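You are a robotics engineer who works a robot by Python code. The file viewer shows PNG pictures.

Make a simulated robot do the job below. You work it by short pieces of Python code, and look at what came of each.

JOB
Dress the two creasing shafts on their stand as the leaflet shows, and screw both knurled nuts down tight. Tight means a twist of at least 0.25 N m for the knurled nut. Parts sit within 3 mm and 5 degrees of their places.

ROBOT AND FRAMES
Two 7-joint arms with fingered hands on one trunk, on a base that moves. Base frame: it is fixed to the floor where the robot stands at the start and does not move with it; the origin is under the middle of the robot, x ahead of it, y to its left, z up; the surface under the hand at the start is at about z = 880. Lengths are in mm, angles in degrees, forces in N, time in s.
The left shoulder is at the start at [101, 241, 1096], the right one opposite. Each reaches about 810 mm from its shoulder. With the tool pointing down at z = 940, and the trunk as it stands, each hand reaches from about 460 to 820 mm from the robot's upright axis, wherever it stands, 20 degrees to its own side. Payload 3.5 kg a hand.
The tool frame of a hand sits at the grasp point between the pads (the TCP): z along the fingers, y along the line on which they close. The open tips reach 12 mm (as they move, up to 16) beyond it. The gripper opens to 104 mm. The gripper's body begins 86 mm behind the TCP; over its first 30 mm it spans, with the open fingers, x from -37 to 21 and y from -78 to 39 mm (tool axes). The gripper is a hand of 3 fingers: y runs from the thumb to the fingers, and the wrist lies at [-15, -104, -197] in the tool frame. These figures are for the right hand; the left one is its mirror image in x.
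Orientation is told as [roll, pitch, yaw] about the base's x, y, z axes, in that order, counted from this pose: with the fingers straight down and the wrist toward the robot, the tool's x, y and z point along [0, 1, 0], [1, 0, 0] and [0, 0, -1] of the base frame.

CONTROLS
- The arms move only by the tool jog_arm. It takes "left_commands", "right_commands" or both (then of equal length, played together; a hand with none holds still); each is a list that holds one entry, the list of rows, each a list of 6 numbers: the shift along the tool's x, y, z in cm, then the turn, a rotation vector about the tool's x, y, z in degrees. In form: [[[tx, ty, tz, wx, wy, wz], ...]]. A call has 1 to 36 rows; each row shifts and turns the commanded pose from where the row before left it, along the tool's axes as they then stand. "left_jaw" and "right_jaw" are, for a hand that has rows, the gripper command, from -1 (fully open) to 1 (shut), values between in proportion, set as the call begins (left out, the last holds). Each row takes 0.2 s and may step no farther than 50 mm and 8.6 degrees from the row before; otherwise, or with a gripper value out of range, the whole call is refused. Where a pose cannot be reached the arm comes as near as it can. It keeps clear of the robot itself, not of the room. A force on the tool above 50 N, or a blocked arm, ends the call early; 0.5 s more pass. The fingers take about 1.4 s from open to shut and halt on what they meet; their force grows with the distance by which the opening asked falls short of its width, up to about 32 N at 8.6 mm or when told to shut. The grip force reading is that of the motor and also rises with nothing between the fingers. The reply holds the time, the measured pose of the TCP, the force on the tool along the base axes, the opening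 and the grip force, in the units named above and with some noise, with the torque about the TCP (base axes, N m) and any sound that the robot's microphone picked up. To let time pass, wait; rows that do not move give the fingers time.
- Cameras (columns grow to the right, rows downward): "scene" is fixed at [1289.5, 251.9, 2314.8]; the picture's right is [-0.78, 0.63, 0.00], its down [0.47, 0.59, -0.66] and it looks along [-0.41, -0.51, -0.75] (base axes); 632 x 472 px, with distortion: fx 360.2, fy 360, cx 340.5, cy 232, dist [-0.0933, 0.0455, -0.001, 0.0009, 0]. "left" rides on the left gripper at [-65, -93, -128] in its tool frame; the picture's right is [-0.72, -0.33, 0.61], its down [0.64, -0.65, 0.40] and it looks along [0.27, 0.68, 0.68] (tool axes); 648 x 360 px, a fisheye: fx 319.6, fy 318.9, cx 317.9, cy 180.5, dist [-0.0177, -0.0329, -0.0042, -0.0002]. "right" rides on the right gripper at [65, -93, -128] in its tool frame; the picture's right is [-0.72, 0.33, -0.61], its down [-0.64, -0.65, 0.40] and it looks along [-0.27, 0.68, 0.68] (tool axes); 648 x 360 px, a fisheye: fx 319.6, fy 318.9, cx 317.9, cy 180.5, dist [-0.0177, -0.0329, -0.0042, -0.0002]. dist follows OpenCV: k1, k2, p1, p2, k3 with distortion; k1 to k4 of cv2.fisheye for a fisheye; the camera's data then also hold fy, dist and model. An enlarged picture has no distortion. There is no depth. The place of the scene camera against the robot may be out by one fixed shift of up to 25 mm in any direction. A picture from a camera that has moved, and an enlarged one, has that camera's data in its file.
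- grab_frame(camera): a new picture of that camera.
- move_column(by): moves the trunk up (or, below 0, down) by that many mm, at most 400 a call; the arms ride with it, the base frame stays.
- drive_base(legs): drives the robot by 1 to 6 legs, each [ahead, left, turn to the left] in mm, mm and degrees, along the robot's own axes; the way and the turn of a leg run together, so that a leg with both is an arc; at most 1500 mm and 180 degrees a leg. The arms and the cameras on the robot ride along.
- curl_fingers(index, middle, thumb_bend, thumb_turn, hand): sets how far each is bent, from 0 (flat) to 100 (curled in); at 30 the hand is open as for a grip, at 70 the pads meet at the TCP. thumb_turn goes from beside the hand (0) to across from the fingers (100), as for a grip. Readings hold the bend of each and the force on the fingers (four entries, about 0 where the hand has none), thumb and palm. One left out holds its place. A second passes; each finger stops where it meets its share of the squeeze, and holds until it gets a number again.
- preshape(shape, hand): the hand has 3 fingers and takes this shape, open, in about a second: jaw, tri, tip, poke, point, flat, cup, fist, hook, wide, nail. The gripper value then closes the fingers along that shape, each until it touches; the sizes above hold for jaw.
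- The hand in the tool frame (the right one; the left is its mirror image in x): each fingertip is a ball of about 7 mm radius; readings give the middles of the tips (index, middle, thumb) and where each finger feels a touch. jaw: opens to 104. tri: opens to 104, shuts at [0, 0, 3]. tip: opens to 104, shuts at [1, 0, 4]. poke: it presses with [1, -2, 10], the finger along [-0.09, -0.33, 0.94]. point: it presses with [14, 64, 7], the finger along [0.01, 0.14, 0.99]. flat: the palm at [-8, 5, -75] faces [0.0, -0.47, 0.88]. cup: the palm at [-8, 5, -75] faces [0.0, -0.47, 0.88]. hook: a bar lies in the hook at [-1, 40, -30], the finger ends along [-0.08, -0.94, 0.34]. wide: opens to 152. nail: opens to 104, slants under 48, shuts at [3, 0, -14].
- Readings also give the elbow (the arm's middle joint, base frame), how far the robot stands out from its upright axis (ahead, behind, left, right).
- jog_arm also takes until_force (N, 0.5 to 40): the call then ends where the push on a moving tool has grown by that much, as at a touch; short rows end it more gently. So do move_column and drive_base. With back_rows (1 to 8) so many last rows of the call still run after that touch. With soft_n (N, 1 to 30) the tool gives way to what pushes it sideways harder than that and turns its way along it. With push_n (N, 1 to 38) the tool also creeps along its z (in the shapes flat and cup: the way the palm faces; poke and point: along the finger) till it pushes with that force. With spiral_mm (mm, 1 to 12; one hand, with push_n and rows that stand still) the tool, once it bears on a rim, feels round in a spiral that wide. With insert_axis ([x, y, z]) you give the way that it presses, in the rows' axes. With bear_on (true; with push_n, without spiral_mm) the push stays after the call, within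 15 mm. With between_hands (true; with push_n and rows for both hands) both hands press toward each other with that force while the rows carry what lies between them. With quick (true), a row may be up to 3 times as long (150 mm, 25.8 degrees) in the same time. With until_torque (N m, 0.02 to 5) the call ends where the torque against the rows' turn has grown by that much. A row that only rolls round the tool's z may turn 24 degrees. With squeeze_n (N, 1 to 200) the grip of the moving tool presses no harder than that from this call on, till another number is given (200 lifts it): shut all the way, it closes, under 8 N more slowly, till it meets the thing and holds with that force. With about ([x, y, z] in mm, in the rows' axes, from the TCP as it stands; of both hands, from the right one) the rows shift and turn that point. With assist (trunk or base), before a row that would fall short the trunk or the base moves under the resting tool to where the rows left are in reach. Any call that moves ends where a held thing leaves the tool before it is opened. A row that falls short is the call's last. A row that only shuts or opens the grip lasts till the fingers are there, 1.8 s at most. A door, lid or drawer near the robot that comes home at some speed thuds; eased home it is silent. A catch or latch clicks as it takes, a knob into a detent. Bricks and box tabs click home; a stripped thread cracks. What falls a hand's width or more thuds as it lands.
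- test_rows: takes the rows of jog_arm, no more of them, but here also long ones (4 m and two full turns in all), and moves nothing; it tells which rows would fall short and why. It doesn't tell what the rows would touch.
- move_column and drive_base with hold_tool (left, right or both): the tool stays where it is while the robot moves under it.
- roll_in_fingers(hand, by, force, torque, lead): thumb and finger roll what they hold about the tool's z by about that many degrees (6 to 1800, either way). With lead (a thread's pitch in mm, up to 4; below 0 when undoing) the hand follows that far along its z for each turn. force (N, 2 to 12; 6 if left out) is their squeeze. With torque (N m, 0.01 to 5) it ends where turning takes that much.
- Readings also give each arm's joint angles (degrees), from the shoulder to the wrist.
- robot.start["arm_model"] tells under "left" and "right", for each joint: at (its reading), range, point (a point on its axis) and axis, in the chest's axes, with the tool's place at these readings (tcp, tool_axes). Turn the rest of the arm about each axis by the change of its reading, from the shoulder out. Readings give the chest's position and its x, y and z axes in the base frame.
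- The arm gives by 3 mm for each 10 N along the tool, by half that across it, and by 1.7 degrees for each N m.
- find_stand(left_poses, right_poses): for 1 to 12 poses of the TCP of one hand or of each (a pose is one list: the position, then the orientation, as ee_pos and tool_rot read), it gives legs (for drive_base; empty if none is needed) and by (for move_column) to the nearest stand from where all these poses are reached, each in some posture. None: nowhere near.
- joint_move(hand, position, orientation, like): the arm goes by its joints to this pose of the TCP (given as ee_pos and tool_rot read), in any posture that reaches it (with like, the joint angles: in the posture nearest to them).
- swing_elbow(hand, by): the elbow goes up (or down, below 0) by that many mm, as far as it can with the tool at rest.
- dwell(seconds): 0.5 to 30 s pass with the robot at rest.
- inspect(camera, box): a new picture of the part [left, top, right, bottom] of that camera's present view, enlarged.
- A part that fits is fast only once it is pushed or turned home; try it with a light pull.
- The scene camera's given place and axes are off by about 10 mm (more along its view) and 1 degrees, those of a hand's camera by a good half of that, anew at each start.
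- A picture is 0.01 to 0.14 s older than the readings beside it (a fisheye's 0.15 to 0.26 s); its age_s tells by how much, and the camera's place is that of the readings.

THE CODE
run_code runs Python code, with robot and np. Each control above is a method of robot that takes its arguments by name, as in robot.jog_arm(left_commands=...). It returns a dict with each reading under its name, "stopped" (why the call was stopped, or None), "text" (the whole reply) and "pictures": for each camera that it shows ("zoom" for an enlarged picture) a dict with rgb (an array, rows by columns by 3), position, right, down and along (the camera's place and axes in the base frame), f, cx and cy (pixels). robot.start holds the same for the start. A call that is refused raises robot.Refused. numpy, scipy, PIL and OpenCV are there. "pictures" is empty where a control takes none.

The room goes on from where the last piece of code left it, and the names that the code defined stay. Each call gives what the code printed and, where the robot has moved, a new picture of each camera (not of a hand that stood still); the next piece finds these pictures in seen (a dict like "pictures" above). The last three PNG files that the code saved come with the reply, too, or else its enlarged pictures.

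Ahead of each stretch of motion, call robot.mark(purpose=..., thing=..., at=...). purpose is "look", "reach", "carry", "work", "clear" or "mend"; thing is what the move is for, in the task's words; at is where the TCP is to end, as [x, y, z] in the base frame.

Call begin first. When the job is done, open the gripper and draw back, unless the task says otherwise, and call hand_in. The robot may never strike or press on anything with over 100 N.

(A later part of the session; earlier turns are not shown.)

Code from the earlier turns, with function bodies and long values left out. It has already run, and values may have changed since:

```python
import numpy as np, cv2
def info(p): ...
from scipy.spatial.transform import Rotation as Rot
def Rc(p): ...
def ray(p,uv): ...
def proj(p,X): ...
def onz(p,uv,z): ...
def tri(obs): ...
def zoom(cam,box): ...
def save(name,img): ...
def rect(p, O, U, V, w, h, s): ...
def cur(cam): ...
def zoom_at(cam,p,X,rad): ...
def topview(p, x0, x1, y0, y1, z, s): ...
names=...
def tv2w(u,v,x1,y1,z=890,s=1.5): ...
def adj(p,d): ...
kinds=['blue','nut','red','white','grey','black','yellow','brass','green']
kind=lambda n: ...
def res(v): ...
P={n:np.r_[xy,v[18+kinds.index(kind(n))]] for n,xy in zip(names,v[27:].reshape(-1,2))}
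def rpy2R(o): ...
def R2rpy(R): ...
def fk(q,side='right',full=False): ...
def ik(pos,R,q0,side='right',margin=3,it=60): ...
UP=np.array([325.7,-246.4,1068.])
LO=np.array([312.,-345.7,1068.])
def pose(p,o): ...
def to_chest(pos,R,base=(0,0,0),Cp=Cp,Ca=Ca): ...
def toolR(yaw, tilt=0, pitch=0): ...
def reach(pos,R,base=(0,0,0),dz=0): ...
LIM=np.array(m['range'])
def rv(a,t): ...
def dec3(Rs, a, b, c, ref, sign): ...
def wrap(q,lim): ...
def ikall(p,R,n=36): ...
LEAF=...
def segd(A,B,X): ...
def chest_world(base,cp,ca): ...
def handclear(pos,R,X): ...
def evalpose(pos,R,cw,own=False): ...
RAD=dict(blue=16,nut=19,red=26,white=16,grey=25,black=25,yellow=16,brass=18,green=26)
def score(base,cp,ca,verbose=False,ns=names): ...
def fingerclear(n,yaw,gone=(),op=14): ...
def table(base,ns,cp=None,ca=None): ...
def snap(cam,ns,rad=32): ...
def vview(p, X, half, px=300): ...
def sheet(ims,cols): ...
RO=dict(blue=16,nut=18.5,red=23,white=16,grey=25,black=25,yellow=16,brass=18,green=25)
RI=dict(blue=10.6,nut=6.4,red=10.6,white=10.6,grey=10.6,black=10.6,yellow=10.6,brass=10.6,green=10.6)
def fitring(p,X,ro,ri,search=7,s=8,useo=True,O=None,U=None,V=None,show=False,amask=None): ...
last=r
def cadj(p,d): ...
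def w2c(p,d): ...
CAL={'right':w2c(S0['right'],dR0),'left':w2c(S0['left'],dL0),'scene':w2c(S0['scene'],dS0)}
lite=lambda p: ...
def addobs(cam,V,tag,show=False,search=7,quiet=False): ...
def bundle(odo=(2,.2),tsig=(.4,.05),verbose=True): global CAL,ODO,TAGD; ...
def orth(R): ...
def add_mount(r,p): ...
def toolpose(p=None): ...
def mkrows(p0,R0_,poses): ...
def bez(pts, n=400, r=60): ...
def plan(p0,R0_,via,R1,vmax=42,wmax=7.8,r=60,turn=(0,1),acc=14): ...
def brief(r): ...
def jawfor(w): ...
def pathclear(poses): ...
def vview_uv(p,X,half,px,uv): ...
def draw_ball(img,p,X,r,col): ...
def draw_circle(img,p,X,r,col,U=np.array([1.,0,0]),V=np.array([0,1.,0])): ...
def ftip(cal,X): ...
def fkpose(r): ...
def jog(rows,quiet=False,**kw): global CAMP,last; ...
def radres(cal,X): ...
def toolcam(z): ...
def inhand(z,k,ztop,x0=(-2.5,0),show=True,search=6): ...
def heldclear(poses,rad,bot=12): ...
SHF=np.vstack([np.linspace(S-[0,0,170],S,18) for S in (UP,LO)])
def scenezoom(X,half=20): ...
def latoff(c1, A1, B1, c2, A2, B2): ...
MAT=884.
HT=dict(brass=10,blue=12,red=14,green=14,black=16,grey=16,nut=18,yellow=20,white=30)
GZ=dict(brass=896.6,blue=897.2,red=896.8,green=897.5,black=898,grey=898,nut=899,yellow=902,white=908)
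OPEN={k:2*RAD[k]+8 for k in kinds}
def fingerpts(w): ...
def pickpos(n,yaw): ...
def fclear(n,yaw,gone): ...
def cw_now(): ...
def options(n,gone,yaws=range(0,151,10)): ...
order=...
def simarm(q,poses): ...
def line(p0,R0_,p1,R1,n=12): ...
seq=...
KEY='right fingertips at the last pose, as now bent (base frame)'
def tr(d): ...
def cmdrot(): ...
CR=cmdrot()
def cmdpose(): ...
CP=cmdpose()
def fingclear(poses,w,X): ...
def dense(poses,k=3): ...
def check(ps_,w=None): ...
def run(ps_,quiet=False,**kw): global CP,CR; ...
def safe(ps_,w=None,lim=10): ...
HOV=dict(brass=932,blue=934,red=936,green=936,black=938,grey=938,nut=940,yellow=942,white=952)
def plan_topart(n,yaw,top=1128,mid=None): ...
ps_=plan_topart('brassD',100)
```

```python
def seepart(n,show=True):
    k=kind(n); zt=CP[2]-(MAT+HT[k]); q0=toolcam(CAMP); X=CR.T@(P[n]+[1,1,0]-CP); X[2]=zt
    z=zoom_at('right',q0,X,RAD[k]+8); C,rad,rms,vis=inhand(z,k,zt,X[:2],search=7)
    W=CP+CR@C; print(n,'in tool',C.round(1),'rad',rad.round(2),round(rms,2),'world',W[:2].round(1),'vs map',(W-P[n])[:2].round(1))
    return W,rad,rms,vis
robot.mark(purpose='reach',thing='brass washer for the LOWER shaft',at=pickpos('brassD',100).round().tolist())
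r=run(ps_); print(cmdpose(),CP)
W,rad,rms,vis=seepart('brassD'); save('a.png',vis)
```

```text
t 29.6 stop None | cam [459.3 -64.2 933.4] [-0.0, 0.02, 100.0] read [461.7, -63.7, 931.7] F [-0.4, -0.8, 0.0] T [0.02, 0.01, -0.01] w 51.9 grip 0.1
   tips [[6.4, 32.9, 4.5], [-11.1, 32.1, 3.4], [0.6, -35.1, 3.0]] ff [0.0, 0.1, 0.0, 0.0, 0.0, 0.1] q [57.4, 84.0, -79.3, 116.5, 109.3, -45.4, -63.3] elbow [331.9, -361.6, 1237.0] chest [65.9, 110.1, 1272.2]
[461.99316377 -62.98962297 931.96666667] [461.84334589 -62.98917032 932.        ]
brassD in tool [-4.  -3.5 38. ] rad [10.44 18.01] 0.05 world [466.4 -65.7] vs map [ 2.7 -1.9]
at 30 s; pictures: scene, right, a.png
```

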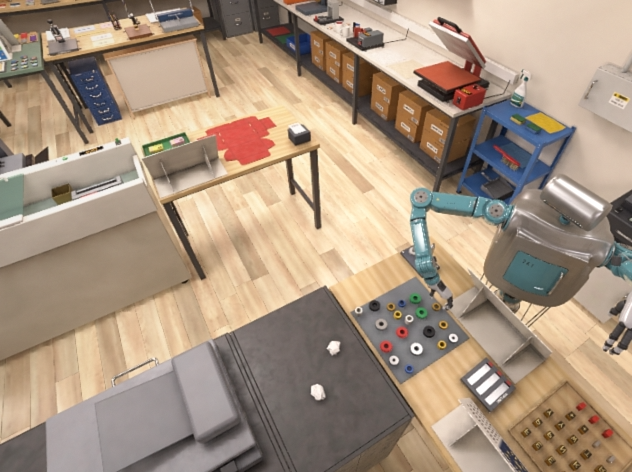

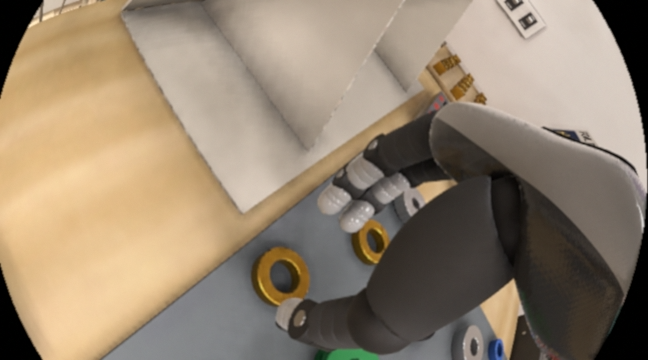

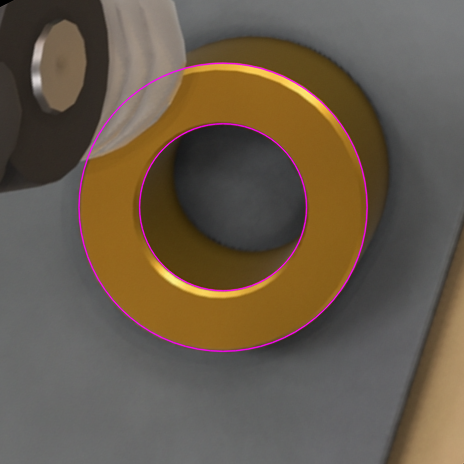

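```python
def down_grip(n,W,sq=12,z=None):
    k=kind(n); g=np.r_[W[:2]-(CR@[-2.8,-.3,0])[:2],GZ[k] if z is None else z]; D=CP[2]-g[2]
    st=[5]*int((D-6)//5); rest=D-sum(st); st+=[rest*.45,rest*.35,rest*.2]; zz=CP[2]-np.cumsum(st)
    ps_=[(np.r_[CP[:2]+(g[:2]-CP[:2])*min(1,(i+1)/4),z_],CR) for i,z_ in enumerate(zz)]
    r=run(ps_,until_force=4)
    if r['stopped'] and CP[2]>g[2]+2.5: raise RuntimeError('touched early')
    r=run([(CP,CR)]*2,right_jaw=1,squeeze_n=sq)
    return r
def held(n,zt=None):
    k=kind(n); zt=GRIPZ-(MAT+HT[k]) if zt is None else zt
    z=zoom_at('right',toolcam(CAMP),[-2.8,-.3,zt+4],RAD[k]+4); C,rad,rms,vis=inhand(z,k,zt,(-2.8,-.3),search=5)
    print('held',C.round(2),rad.round(2),round(rms,2)); return C,z,vis
r=down_grip('brassD',W+CR@[-.5,.7,0]); GRIPZ=CP[2]
C,z,vis=held('brassD'); save('a.png',sheet([z['rgb'],vis],2))
```

```text
t 31.7 stop None | cam [463.  -66.2 898. ] [-0.1, 0.05, 100.07] read [462.1, -64.4, 897.5] F [0.2, 0.4, -0.2] T [0.0, 0.01, 0.01] w 51.9 grip 0.1
   tips [[6.4, 32.9, 4.5], [-11.1, 32.1, 3.4], [0.6, -35.1, 3.0]] ff [0.0, 0.0, 0.0, 0.0, 0.0, 0.1] q [53.9, 80.9, -80.9, 111.9, 109.4, -42.0, -67.4] elbow [337.1, -353.3, 1225.0] chest [66.0, 110.2, 1272.2]
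t 33.4 stop None | cam [463.  -66.2 897.9] [-0.1, 0.05, 100.07] read [462.1, -64.4, 897.4] F [0.1, 0.1, 0.0] T [0.0, -0.01, -0.01] w 29.4 grip 11.9
   tips [[6.3, 18.9, 4.3], [-12.0, 19.6, 2.7], [0.1, -23.1, 1.8]] ff [6.9, 3.6, 0.0, 0.0, 10.0, 0.0] q [53.9, 80.9, -80.9, 111.9, 109.4, -42.0, -67.4] elbow [337.1, -353.3, 1225.0] chest [66.1, 110.2, 1272.1]
    ['right_mean force: [-0.13, 0.14, 0.38]', 'right_touch: [[4.5, 14.9, 4.1], [-10.9, 15.5, 2.4], [-0.7, -18.0, 2.3]]']
held [-4.39 -1.26  2.6 ] [10.7  18.55] 0.05
at 33 s; pictures: scene, right, a.png
```

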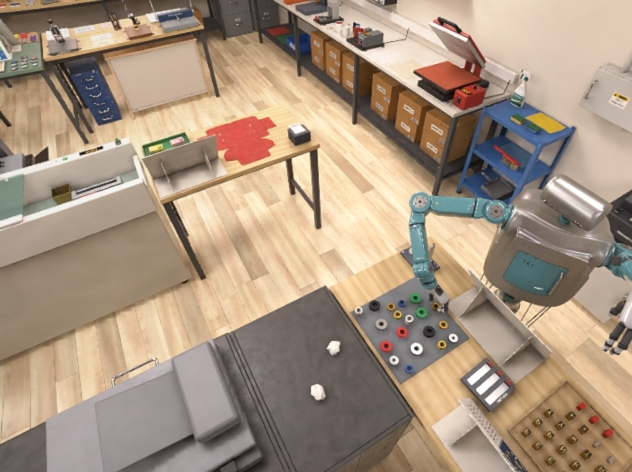

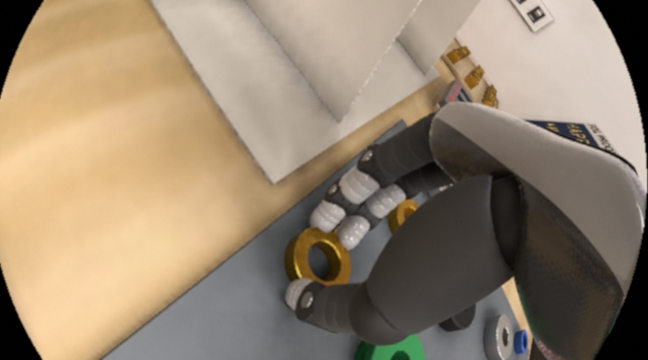

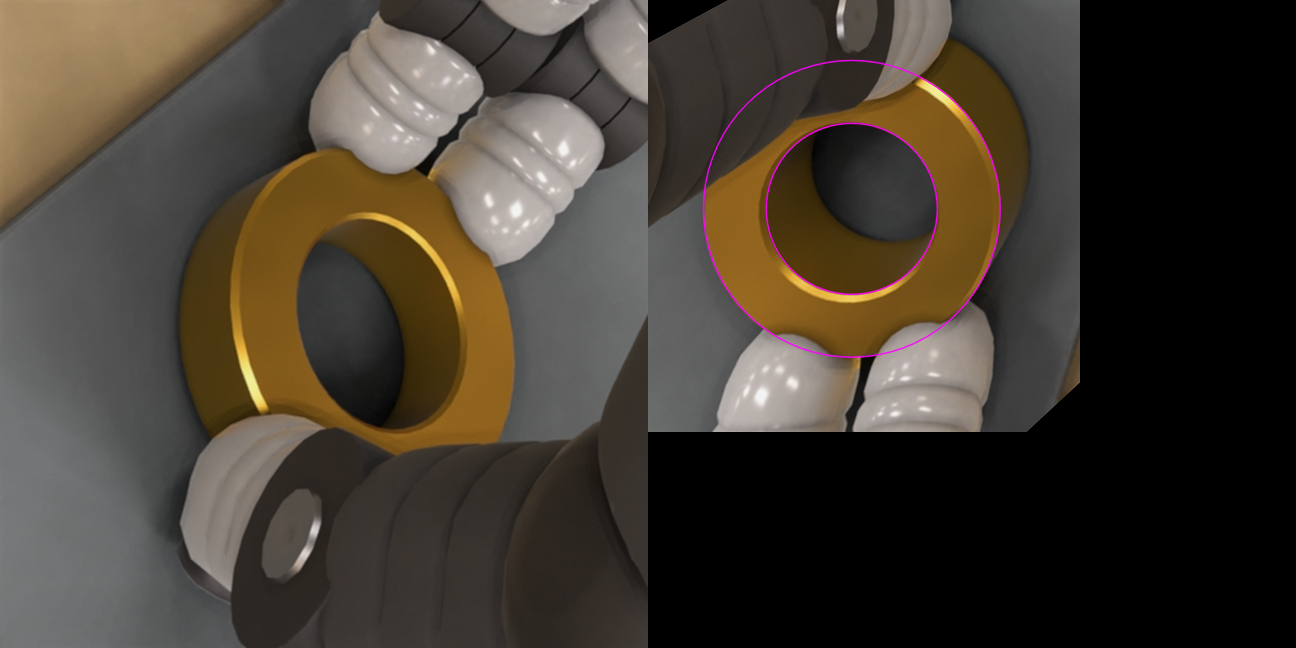

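```python
SH={'UP':np.array([337.9,-239.2,1069.6]),'LO':np.array([324.2,-339.0,1069.3])}  # in the commanded frame
SHP={'UP':UP,'LO':LO}
def plan_toshaft(s,C,bot,yaw=112,gap=36,mid=None):
    R1=toolR(yaw); h=SH[s]-R1@np.r_[C[:2],0]; h[2]=SH[s][2]+bot+gap; top=h[2]+18
    d=CP[:2]-h[:2]; L=np.linalg.norm(d)
    # the height is reached well before either shaft
    for f in np.arange(60,L,5):
        q=h[:2]+d/L*f
        if all(np.linalg.norm(q-S[:2])>95 for S in (UP,LO)) and (q-UP[:2])@d>0: break
    via=[CP+[0,0,65]]+([] if mid is None else [mid])+[np.r_[q,top],np.r_[h[:2],top],h]
    return plan(CP,CR,via,R1,r=[45]+[70]*(len(via)-3)+[28],turn=(.12,.88),vmax=40,acc=12)
def lineup(s,n,zt,show=True):
    k=kind(n); C,z,vis=held(n,zt); q0=toolcam(CAMP); X=CR.T@(SH[s]-CP)
    zz=zoom_at('right',q0,X+[0,0,4],16); q=toolcam(zz)
    T,rad,rms,v3=fitring(q,X,5,5,search=4,s=14,useo=False,show=True); dh=CR@np.r_[(T-C)[:2],0]
    print('tip by hand: rad',rad.round(2),round(rms,2),'shaft minus ring',dh[:2].round(2))
    zs_=scenezoom(SHP[s]+[0,0,25],14); qs=cadj(zs_,CAL['scene']); Xr=CP+CR@C+(SHP[s]-SH[s])
    Cs,rad,rms,v1=fitring(qs,Xr,RO[k],RI[k],search=5,show=True); Ts,rad2,rms2,v2=fitring(qs,SHP[s],5,5,search=1.5,useo=False,show=True)
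    d2,b=latoff(qs['position'],Cs,Ts,CP+CR@q['position'],CP+CR@C,CP+CR@T)
    print('scene',rad.round(2),round(rms,2),'direct',(Ts-Cs)[:2].round(2),'| across both',d2.round(2),'| by record',(SH[s]-CP-CR@C)[:2].round(2))
    if show: save('a.png',sheet([cv2.resize(i,(400,400)) for i in (vis,v3,v1,v2)],4))
    return C,dh[:2],d2
robot.mark(purpose='carry',thing='brass washer onto the LOWER shaft',at=[321,-340,1001])
ps_=plan_toshaft('LO',C,12.6); print(np.array([p for p,R in ps_]).round(),heldclear(dense(ps_),18,13)); safe(ps_)
r=run(ps_)
C,dh,d2=lineup('LO','brassD',2.6)
```

```text
[[ 464.  -65.  908.]
 [ 464.  -66.  931.]
 [ 460.  -73.  965.]
 [ 451.  -89.  999.]
 [ 441. -109. 1031.]
 [ 430. -129. 1062.]
 [ 419. -150. 1093.]
 [ 406. -176. 1118.]
 [ 389. -208. 1132.]
 [ 371. -242. 1136.]
 [ 353. -276. 1136.]
 [ 338. -305. 1136.]
 [ 326. -327. 1135.]
 [ 320. -338. 1126.]
 [ 320. -339. 1118.]] 35.92677528844183
{'n': 15, 'arm_leaf': 129, 'arm_shaft': 69, 'ikerr': 0, 'jm': 13, 'hand_leaf': 30, 'fing_shaft': 31} [  96. -393. 1330.] every row is in reach
t 36.9 stop None | cam [ 317.3 -340.6 1119. ] [0.01, -0.09, 111.77] read [317.8, -339.9, 1118.8] F [-0.2, -0.7, -1.0] T [0.02, 0.02, -0.02] w 29.0 grip 12.4
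   tips [[6.3, 18.9, 4.3], [-12.0, 19.6, 2.7], [-0.4, -22.6, 3.1]] ff [6.4, 3.7, 0.1, 0.1, 10.0, 0.0] q [80.7, 133.7, -78.3, 108.8, 134.0, -102.8, -110.6] elbow [93.8, -390.6, 1321.7] chest [66.8, 111.0, 1268.7]
    ['right_touch: [[3.6, 14.2, 4.2], [-10.2, 14.7, 2.6], [-1.4, -18.0, 3.2]]']
held [-4.94 -0.72  2.6 ] [11.05 18.12] 0.17
tip by hand: rad [5.03] 0.03 shaft minus ring [ 1.72 -1.12]
scene [10.51 18.08] 0.09 direct [2.45 1.14] | across both [2.48 1.16] | by record [-0.31 -0.71]
at 37 s; pictures: scene, right, a.png
```

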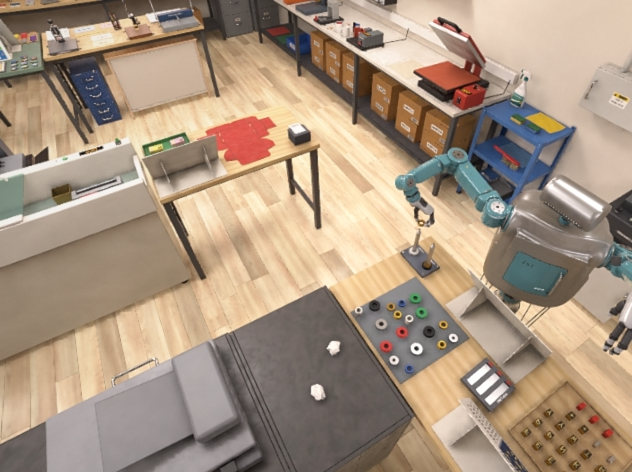

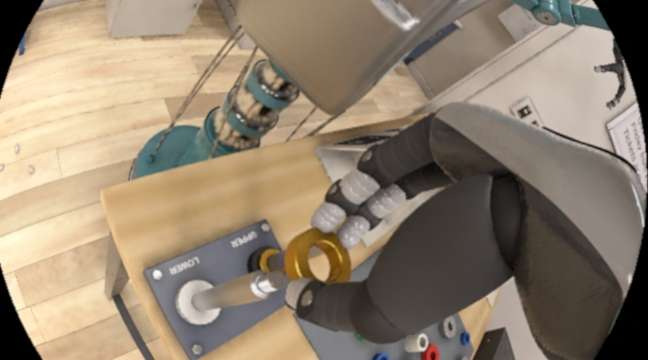

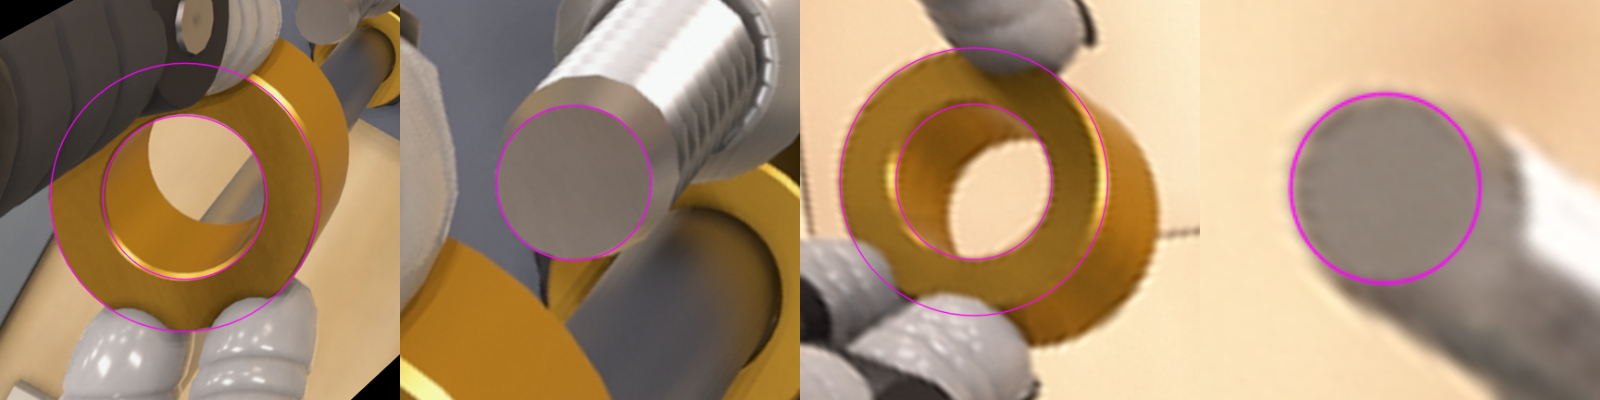

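```python
def slide(s,d,zend,uf=7,step=5):
    D=CP[2]-zend; n=int(np.ceil(D/step)); ps_=[(CP+np.r_[d[:2],0]*min(1,(i+1)/3)+[0,0,-D*(i+1)/n],CR) for i in range(n)]
    return run(ps_,until_force=uf)
r=slide('LO',np.array([2.3,.5]),1001); print(CP)
```

```text
t 42.1 stop None | cam [ 320.3 -340.7 1001.3] [0.14, -0.25, 111.83] read [320.2, -339.4, 1002.1] F [-4.2, -1.2, 0.7] T [-0.01, -0.01, -0.02] w 28.7 grip 12.4
   tips [[6.3, 18.9, 4.3], [-10.3, 21.8, 4.2], [-0.4, -22.6, 3.1]] ff [8.0, 3.8, 0.0, 0.0, 11.1, 0.0] q [84.1, 128.9, -100.9, 107.6, 124.7, -86.5, -119.4] elbow [111.5, -403.6, 1292.3] chest [66.3, 110.9, 1268.7]
    ['right_touch: [[2.7, 14.9, 3.7], [-10.1, 15.4, 4.1], [-1.1, -17.6, 2.6]]']
[ 321.96132479 -338.97259889 1001.        ]
at 42 s; pictures: scene, right
```

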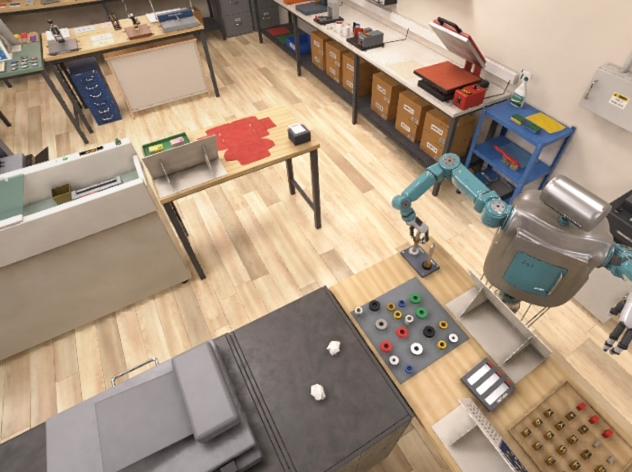

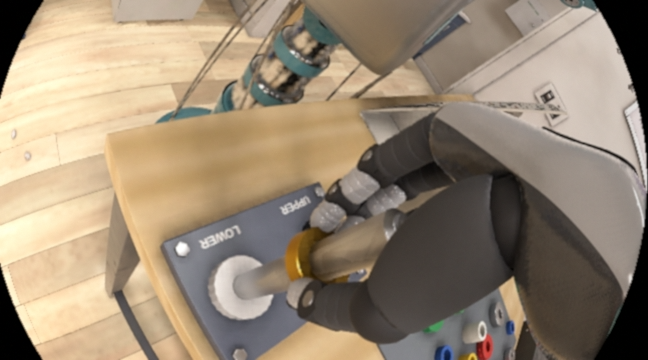

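```python
SH['LO'][:2]=[324.7,-339.0]
def release(s,what,nxt):
    robot.mark(purpose='clear',thing=what,at=[round(CP[0]),round(CP[1]),1110])
    return run([(CP,CR)],right_jaw=jawfor(nxt))
def stackpic(s,name='b.png'):
    z=scenezoom(np.r_[(UP[:2]+LO[:2])/2,985],30); save(name,z['rgb']); return z
r=release('LO','brass washer on the LOWER shaft',OPEN['black'])
ps_=plan_topart('blackB',125); print(np.array([p for p,R in ps_]).round()); safe(ps_)
robot.mark(purpose='reach',thing='black disc for the UPPER shaft',at=pickpos('blackB',125).round().tolist())
r=run(ps_); W,rad,rms,vis=seepart('blackB'); save('a.png',vis); stackpic('LO')
```

```text
t 44.4 stop None | cam [ 319.1 -340.8 1002. ] [0.02, -0.18, 111.84] read [320.3, -339.4, 1002.2] F [0.4, 0.2, -0.1] T [-0.03, -0.01, -0.02] w 56.4 grip 0.0
   tips [[6.4, 35.7, 4.6], [-10.4, 35.9, 4.8], [-0.5, -36.9, 2.2]] ff [0.0, 0.0, 0.1, 0.1, 0.1, 0.0] q [84.1, 129.1, -100.9, 107.7, 124.6, -86.4, -119.5] elbow [111.7, -397.9, 1294.3] chest [66.8, 111.0, 1268.7]
    ['right_mean force: [-0.61, -0.14, -0.21]']
[[ 322. -339. 1014.]
 [ 322. -339. 1040.]
 [ 322. -339. 1080.]
 [ 326. -334. 1118.]
 [ 348. -305. 1128.]
 [ 372. -274. 1124.]
 [ 395. -244. 1114.]
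 [ 417. -214. 1101.]
 [ 439. -186. 1085.]
 [ 461. -157. 1069.]
 [ 483. -128. 1053.]
 [ 504. -100. 1037.]
 [ 526.  -71. 1021.]
 [ 548.  -43. 1006.]
 [ 567.  -17.  988.]
 [ 577.   -5.  965.]
 [ 579.   -2.  947.]
 [ 579.   -2.  938.]]
{'n': 18, 'arm_leaf': 109, 'arm_shaft': 80, 'ikerr': 0, 'jm': 13, 'hand_leaf': 88, 'fing_shaft': 14} [ 431. -244. 1186.] every row is in reach
t 48.4 stop None | cam [577.5  -5.4 939.9] [-0.04, 0.18, 124.86] read [577.6, -5.4, 938.3] F [0.4, 0.2, -0.7] T [0.03, 0.0, 0.02] w 56.7 grip 0.0
   tips [[6.4, 35.7, 4.6], [-10.4, 35.9, 4.8], [-0.5, -36.9, 2.2]] ff [0.0, 0.0, 0.1, 0.0, 0.0, 0.0] q [68.6, 53.2, -74.2, 75.2, 113.8, -78.0, -89.3] elbow [430.7, -246.6, 1185.6] chest [66.1, 110.8, 1270.5]
blackB in tool [-5.  -1.5 38. ] rad [10.6  25.26] 0.21 world [ 5.841e+02 -2.000e-01] vs map [3.5 1.3]
at 48 s; pictures: scene, right, a.png, b.png
```

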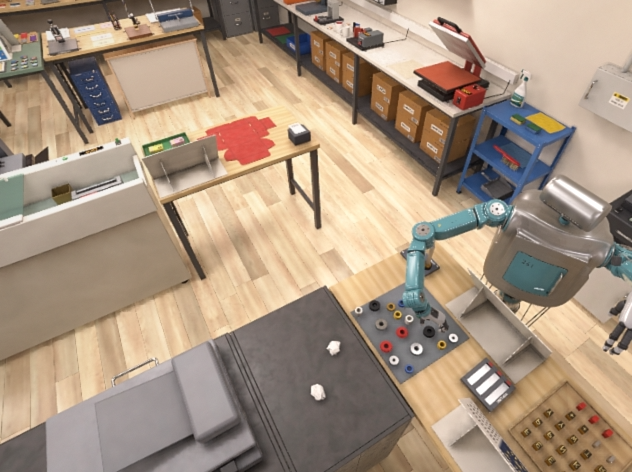

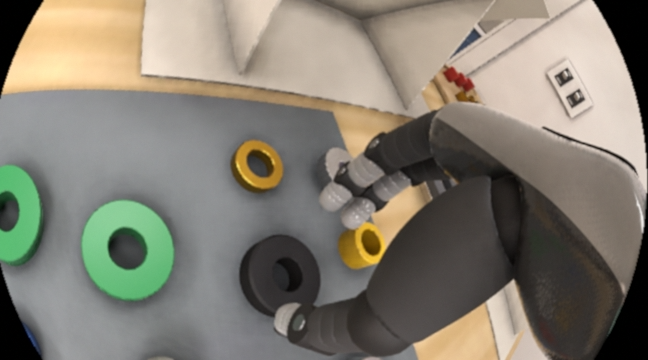

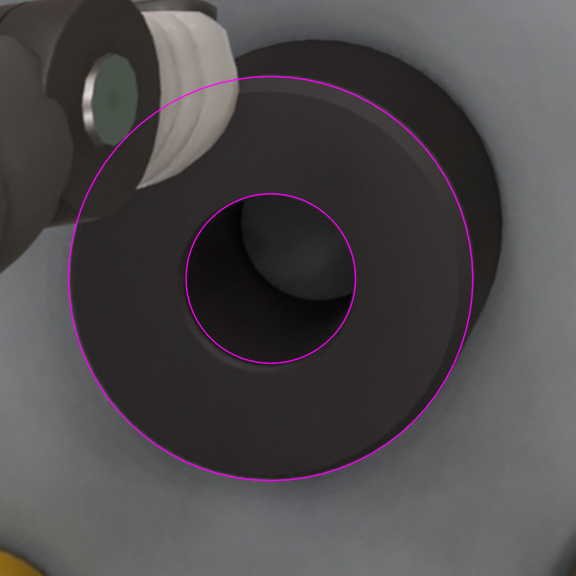

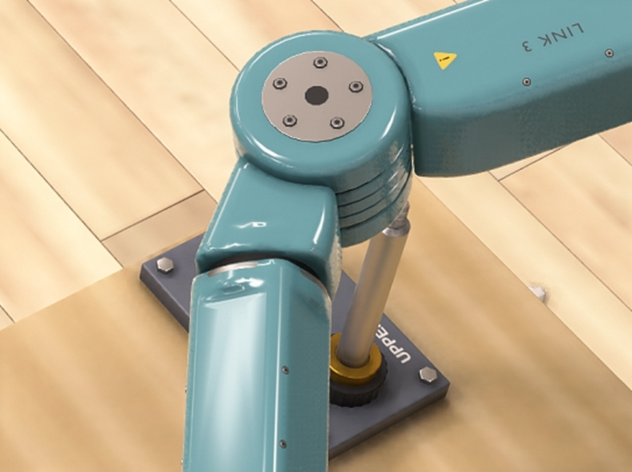

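```python
np.set_printoptions(suppress=True)
def aim(n,W): return (W+P[n]+[1.5,.5,0])/2
r=down_grip('blackB',aim('blackB',W),sq=14); GRIPZ=CP[2]
C0,z,vis0=held('blackB')
assert abs(r['right_width']-44)<5 and r['right_finger_force']>5
robot.mark(purpose='carry',thing='black disc onto the UPPER shaft',at=[335,-240,1001])
ps_=plan_toshaft('UP',C0,GRIPZ-MAT); print(heldclear(dense(ps_),25,14)); safe(ps_)
r=run(ps_); print(CP)
C,dh,d2=lineup('UP','blackB',GRIPZ-MAT-16); z=stackpic('UP')
```

```text
t 50.7 stop None | cam [578.9  -2.  898.7] [0.05, 0.17, 124.94] read [579.8, -1.7, 896.7] F [0.2, 0.3, 0.4] T [0.03, 0.0, -0.01] w 57.2 grip 0.0
   tips [[6.4, 35.7, 4.6], [-10.4, 35.9, 4.8], [-0.5, -36.9, 2.2]] ff [0.1, 0.1, 0.1, 0.0, 0.1, 0.0] q [66.0, 50.2, -76.6, 69.8, 114.1, -74.6, -94.1] elbow [432.2, -233.9, 1173.1] chest [66.1, 110.7, 1270.5]
t 52.1 stop None | cam [579.   -2.2 898.6] [0.07, 0.19, 124.92] read [579.9, -1.9, 896.6] F [-1.5, 0.9, 0.2] T [-0.03, 0.01, -0.02] w 41.1 grip 14.0
   tips [[6.1, 27.3, 4.0], [-12.1, 28.4, 4.1], [1.2, -28.8, 2.7]] ff [8.2, 4.3, 0.0, 0.1, 12.4, 0.0] q [66.0, 50.2, -76.6, 69.8, 114.1, -74.7, -94.1] elbow [432.2, -233.9, 1173.1] chest [66.1, 110.8, 1270.5]
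    ['right_mean force: [0.16, -0.27, -0.02]', 'right_touch: [[4.5, 22.6, 4.4], [-11.1, 22.9, 3.9], [-0.8, -23.8, 2.9]]']
held [-4.49  0.8  -2.  ] [10.78 24.98] 0.05
35.99166625630937
{'n': 15, 'arm_leaf': 103, 'arm_shaft': 74, 'ikerr': 0, 'jm': 18, 'hand_leaf': 61, 'fing_shaft': 36} [ 115. -399. 1312.] every row is in reach
t 55.5 stop None | cam [ 334.3 -240.4 1119.9] [0.08, -0.15, 112.31] read [333.5, -239.3, 1118.7] F [0.3, 0.1, 0.3] T [-0.03, -0.01, 0.01] w 41.1 grip 13.9
   tips [[6.1, 27.3, 4.0], [-11.0, 28.3, 4.1], [1.2, -28.8, 2.7]] ff [8.6, 5.1, 0.1, 0.0, 13.2, 0.0] q [83.2, 128.6, -75.4, 126.1, 136.1, -91.5, -91.5] elbow [117.6, -401.4, 1310.5] chest [66.3, 111.6, 1271.1]
    ['right_touch: [[4.9, 21.8, 3.7], [-10.0, 23.6, 4.2], [-0.6, -24.6, 3.0]]']
[ 334.03878367 -241.618068   1119.6       ]
held [-5.01  0.58 -2.  ] [10.84 25.04] 0.05
tip by hand: rad [4.92] 0.2 shaft minus ring [-1.32  3.68]
scene [10.48 25.03] 0.23 direct [ 1.31 -0.52] | across both [-3.53 -3.15] | by record [-0.56  0.  ]
at 56 s; pictures: scene, right, a.png, b.png
```

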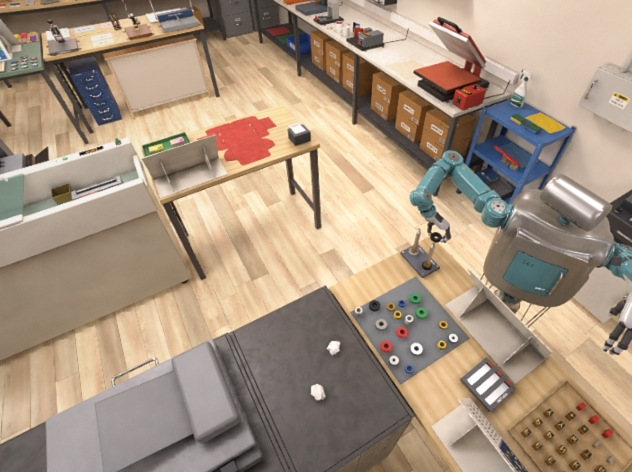

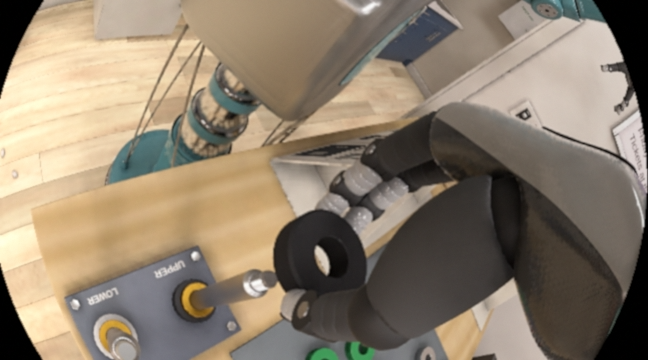

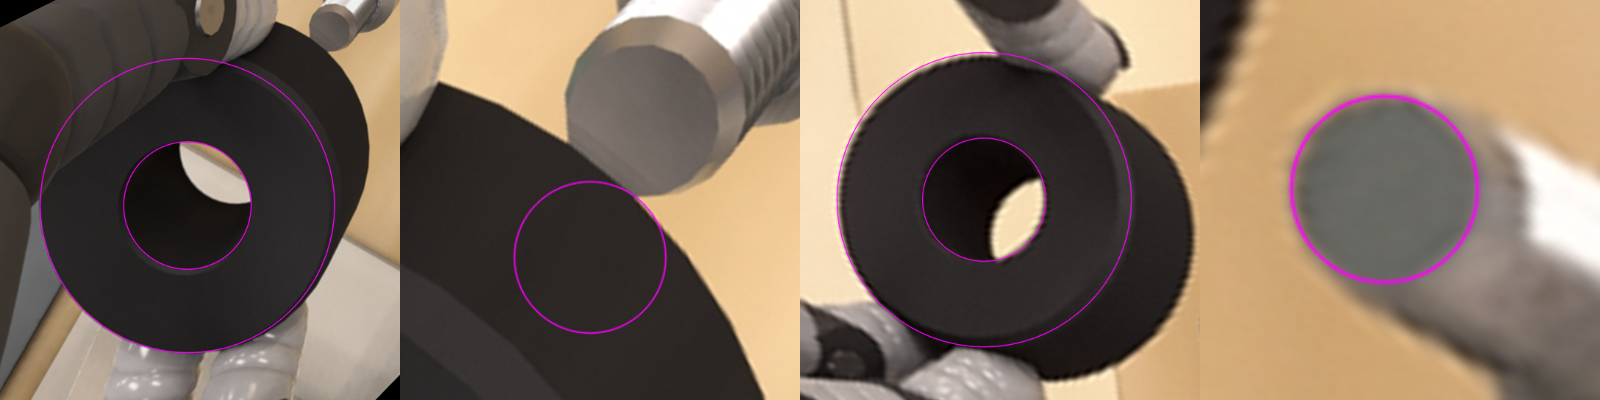

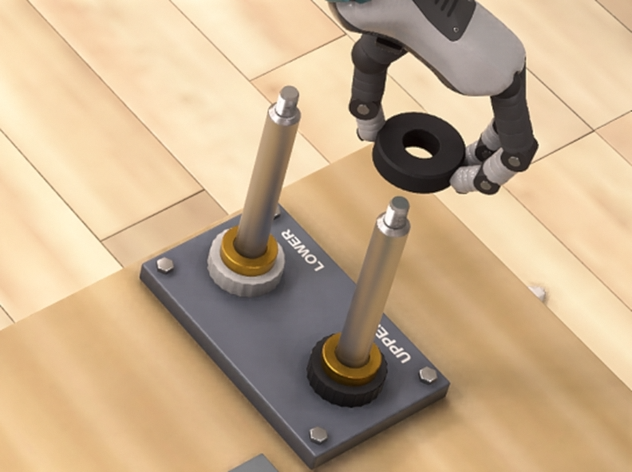

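```python
SH['UP'][2]=1067.4; SH['LO'][2]=1067.1
r=slide('UP',np.array([-.2,-.5]),999.5); print(CP)
```

```text
t 58.9 stop stopped in row 14 (right hand): the force on the tool changed by as much as was asked; the commanded pose now lies on the row's line, as far along as the tool got | cam [ 333.7 -243.4 1060. ] [0.09, -0.16, 111.9] read [333.9, -242.8, 1059.6] F [0.8, 2.7, -2.7] T [-0.02, 0.02, 0.04] w 41.1 grip 14.6
   tips [[6.1, 27.3, 4.0], [-12.0, 27.7, 5.1], [-1.2, -28.9, 2.7]] ff [10.2, 5.7, 0.0, 0.0, 12.1, 0.1] q [82.4, 128.1, -87.7, 126.4, 129.2, -82.9, -97.9] elbow [120.7, -397.1, 1305.5] chest [66.8, 109.9, 1272.6]
    ['right_touch: [[5.4, 22.5, 4.8], [-10.5, 24.1, 3.3], [-1.6, -24.3, 3.2]]', "stopped in row 14 (right hand): the force on the tool changed by as much as was asked; the commanded pose now lies on the row's line, as far along as the tool got"]
[ 333.38756128 -242.248372   1061.6       ]
at 59 s; pictures: scene, right
```

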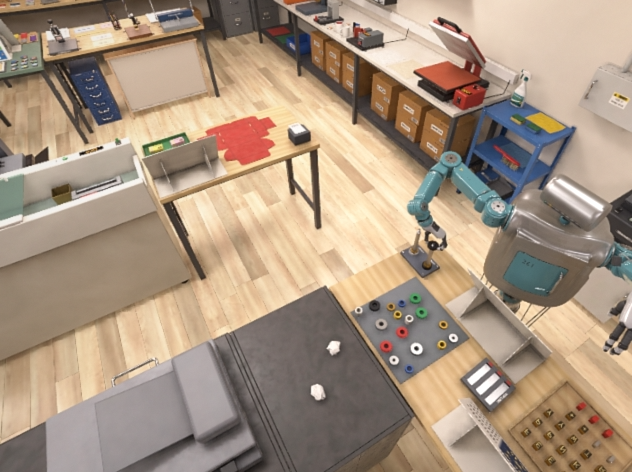

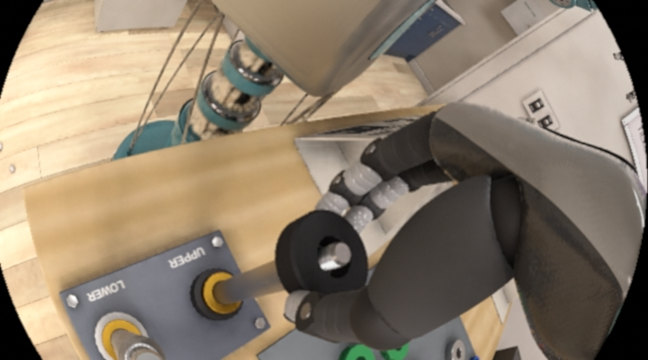

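```python
C,z,vis=held('blackB',-2); im=np.clip(z['rgb'].astype(float)**.6*9.2,0,255).astype(np.uint8)
q=toolcam(z); X=CR.T@(SH['UP']-CP); T,rad,rms,v3=fitring(q,X,5,5,search=4,s=14,useo=False,show=True); print(X.round(1),T.round(2),rad,rms,(CR@(T-C))[:2])
zs_=scenezoom(UP,12); save('a.png',sheet([im,zs_['rgb'],v3],3))
```

```text
held [-6.31  1.39 -2.  ] [10.97 24.72] 0.13
[-5.3  1.1 -5.8] [-7.8   3.97 -5.8 ] [5.32211752] 0.04650866729370229 [0.41336126 2.95883588]
at 59 s; pictures: a.png
```

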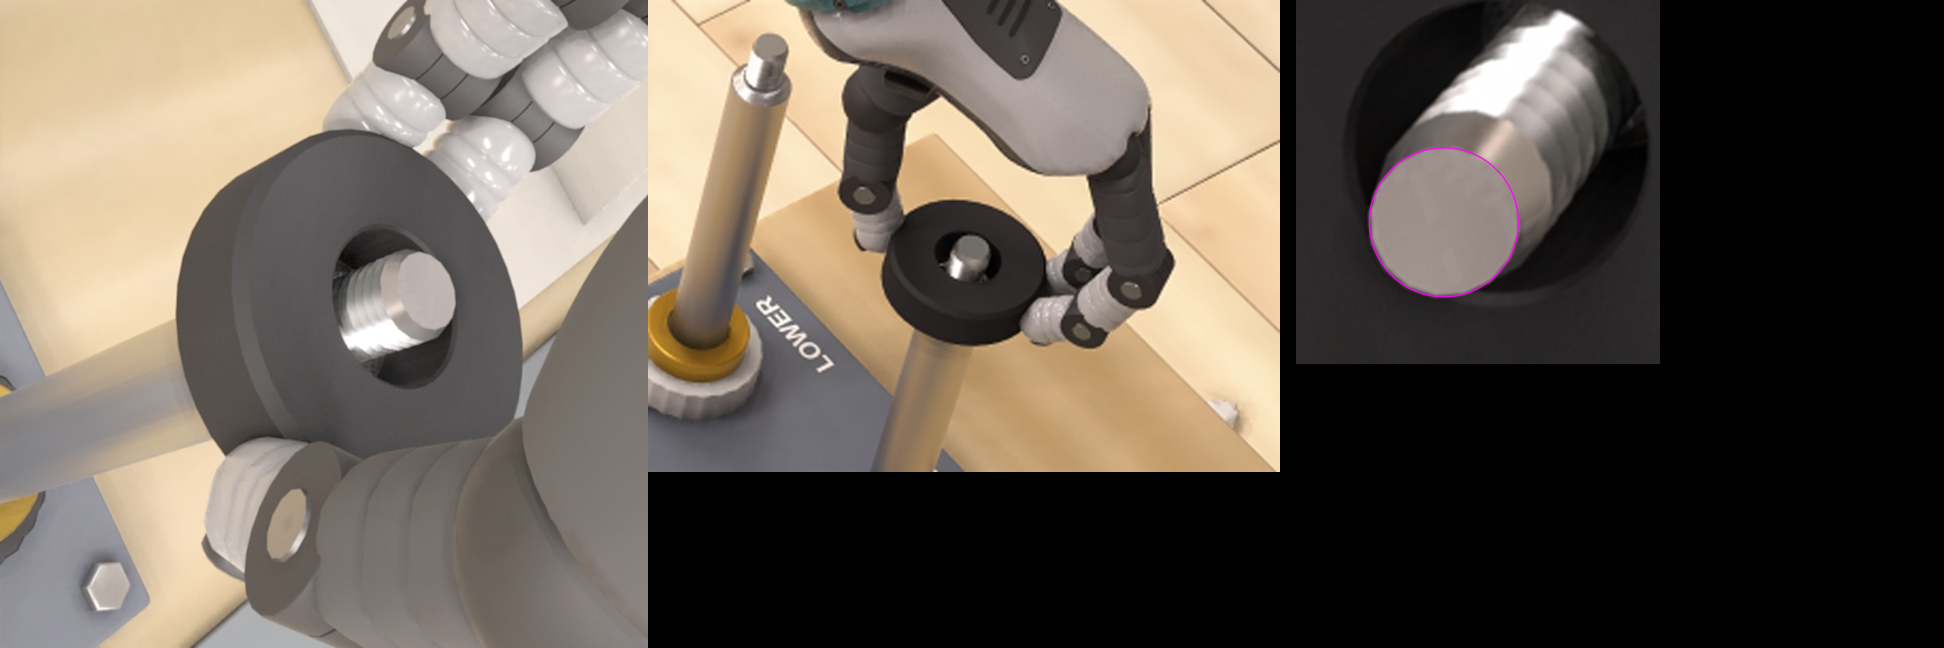

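```python
SH['UP'][:2]=[337.8,-239.1]; SH['LO'][:2]=[323.8,-339.1]
d=np.array([1.2,1.7,0]); zz=CP[2]-np.cumsum([1,2,3,3,4,4]+[5]*9); zz[-1]=999.5
ps_=[(np.r_[CP[:2]+d[:2]*min(1,(i+1)/2),z_],CR) for i,z_ in enumerate(zz)]
r=run(ps_,until_force=12); print(CP)
```

```text
t 62.3 stop None | cam [ 333.6 -242.5 1001.4] [0.05, -0.07, 111.81] read [335.4, -240.1, 1000.5] F [-1.6, -0.4, 0.6] T [0.0, 0.0, -0.02] w 39.2 grip 14.3
   tips [[6.5, 25.4, 3.7], [-10.6, 28.4, 4.2], [0.0, -29.2, 2.9]] ff [8.4, 5.3, 0.1, 0.0, 13.5, 0.1] q [81.1, 124.3, -99.2, 124.7, 123.6, -73.0, -102.5] elbow [137.8, -404.3, 1301.3] chest [66.3, 112.1, 1271.6]
    ['right_touch: [[5.3, 22.8, 3.8], [-10.3, 22.7, 4.0], [-1.0, -25.1, 3.1]]']
[ 334.58756128 -240.548372    999.5       ]
at 62 s; pictures: scene, right
```

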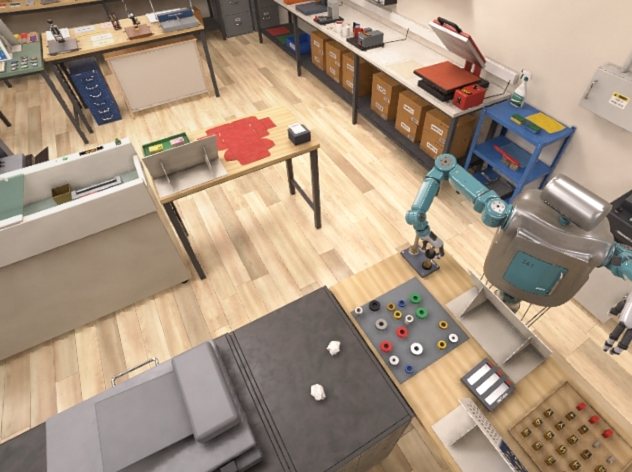

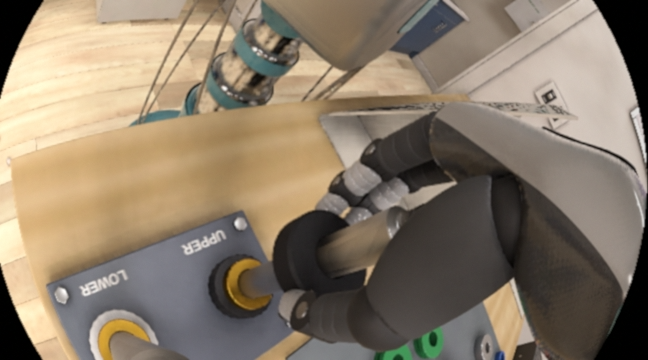

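```python
r=release('UP','black disc on the UPPER shaft',OPEN['grey']); z=stackpic('UP')
GONE=['brassC','brassD','blackB']
def opts(n,yaws):
    for y in yaws:
        ps_=plan_topart(n,y); ps_=ps_+line(*ps_[-1],pickpos(n,y),toolR(y),2); o=simarm(last['right_joint angles'],ps_)
        print(n,y,'f',round(fclear(n,y,GONE)),'rows',len(ps_),'leaf',round(min(min(a[2][0] for a in o),min(handclear(p,R,LEAF) for p,R in ps_))),'shaft',round(min(a[2][1] for a in o)),'err',round(max(a[3] for a in o)),'q',o[-1][0].round().tolist(),o[-1][1].round())
opts('greyA',[30,45,60,70]); opts('greyB',[50,65,80,95])
```

```text
t 63.5 stop None | cam [ 335.9 -240.3 1000.5] [0.01, -0.16, 111.8] read [336.5, -240.2, 997.9] F [0.6, -0.2, 0.2] T [0.02, 0.02, -0.02] w 57.8 grip 0.0
   tips [[6.1, 36.7, 4.3], [-11.1, 35.7, 4.2], [-0.4, -37.0, 2.7]] ff [0.0, 0.0, 0.0, 0.1, 0.0, 0.0] q [81.1, 124.2, -99.3, 124.7, 123.5, -72.7, -102.4] elbow [137.2, -406.4, 1296.5] chest [66.6, 112.1, 1271.6]
    ['right_mean force: [-0.8, -0.16, 0.55]']
greyA 30 f 25 rows 21 leaf 124 shaft 79 err 0 q [60.0, 67.0, -75.0, 71.0, 87.0, -33.0, -7.0] [ 388. -305. 1194.]
greyA 45 f 21 rows 19 leaf 125 shaft 75 err 0 q [62.0, 64.0, -75.0, 62.0, 109.0, -39.0, -41.0] [ 397. -293. 1190.]
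greyA 60 f 20 rows 19 leaf 123 shaft 71 err 0 q [64.0, 58.0, -73.0, 49.0, 120.0, -52.0, -67.0] [ 412. -270. 1184.]
greyA 70 f 19 rows 19 leaf 107 shaft 74 err 0 q [66.0, 52.0, -72.0, 36.0, 123.0, -63.0, -82.0] [ 428. -242. 1179.]
greyB 50 f 24 rows 20 leaf 81 shaft 65 err 0 q [64.0, 53.0, -76.0, 79.0, 76.0, -39.0, -4.0] [ 422. -247. 1171.]
greyB 65 f 22 rows 20 leaf 80 shaft 68 err 0 q [65.0, 51.0, -75.0, 71.0, 96.0, -43.0, -35.0] [ 428. -236. 1170.]
greyB 80 f 17 rows 20 leaf 80 shaft 75 err 0 q [66.0, 46.0, -73.0, 60.0, 108.0, -53.0, -60.0] [ 437. -214. 1167.]
greyB 95 f 16 rows 20 leaf 66 shaft 91 err 0 q [68.0, 40.0, -72.0, 46.0, 113.0, -66.0, -81.0] [ 449. -178. 1167.]
at 64 s; pictures: scene, right, b.png
```

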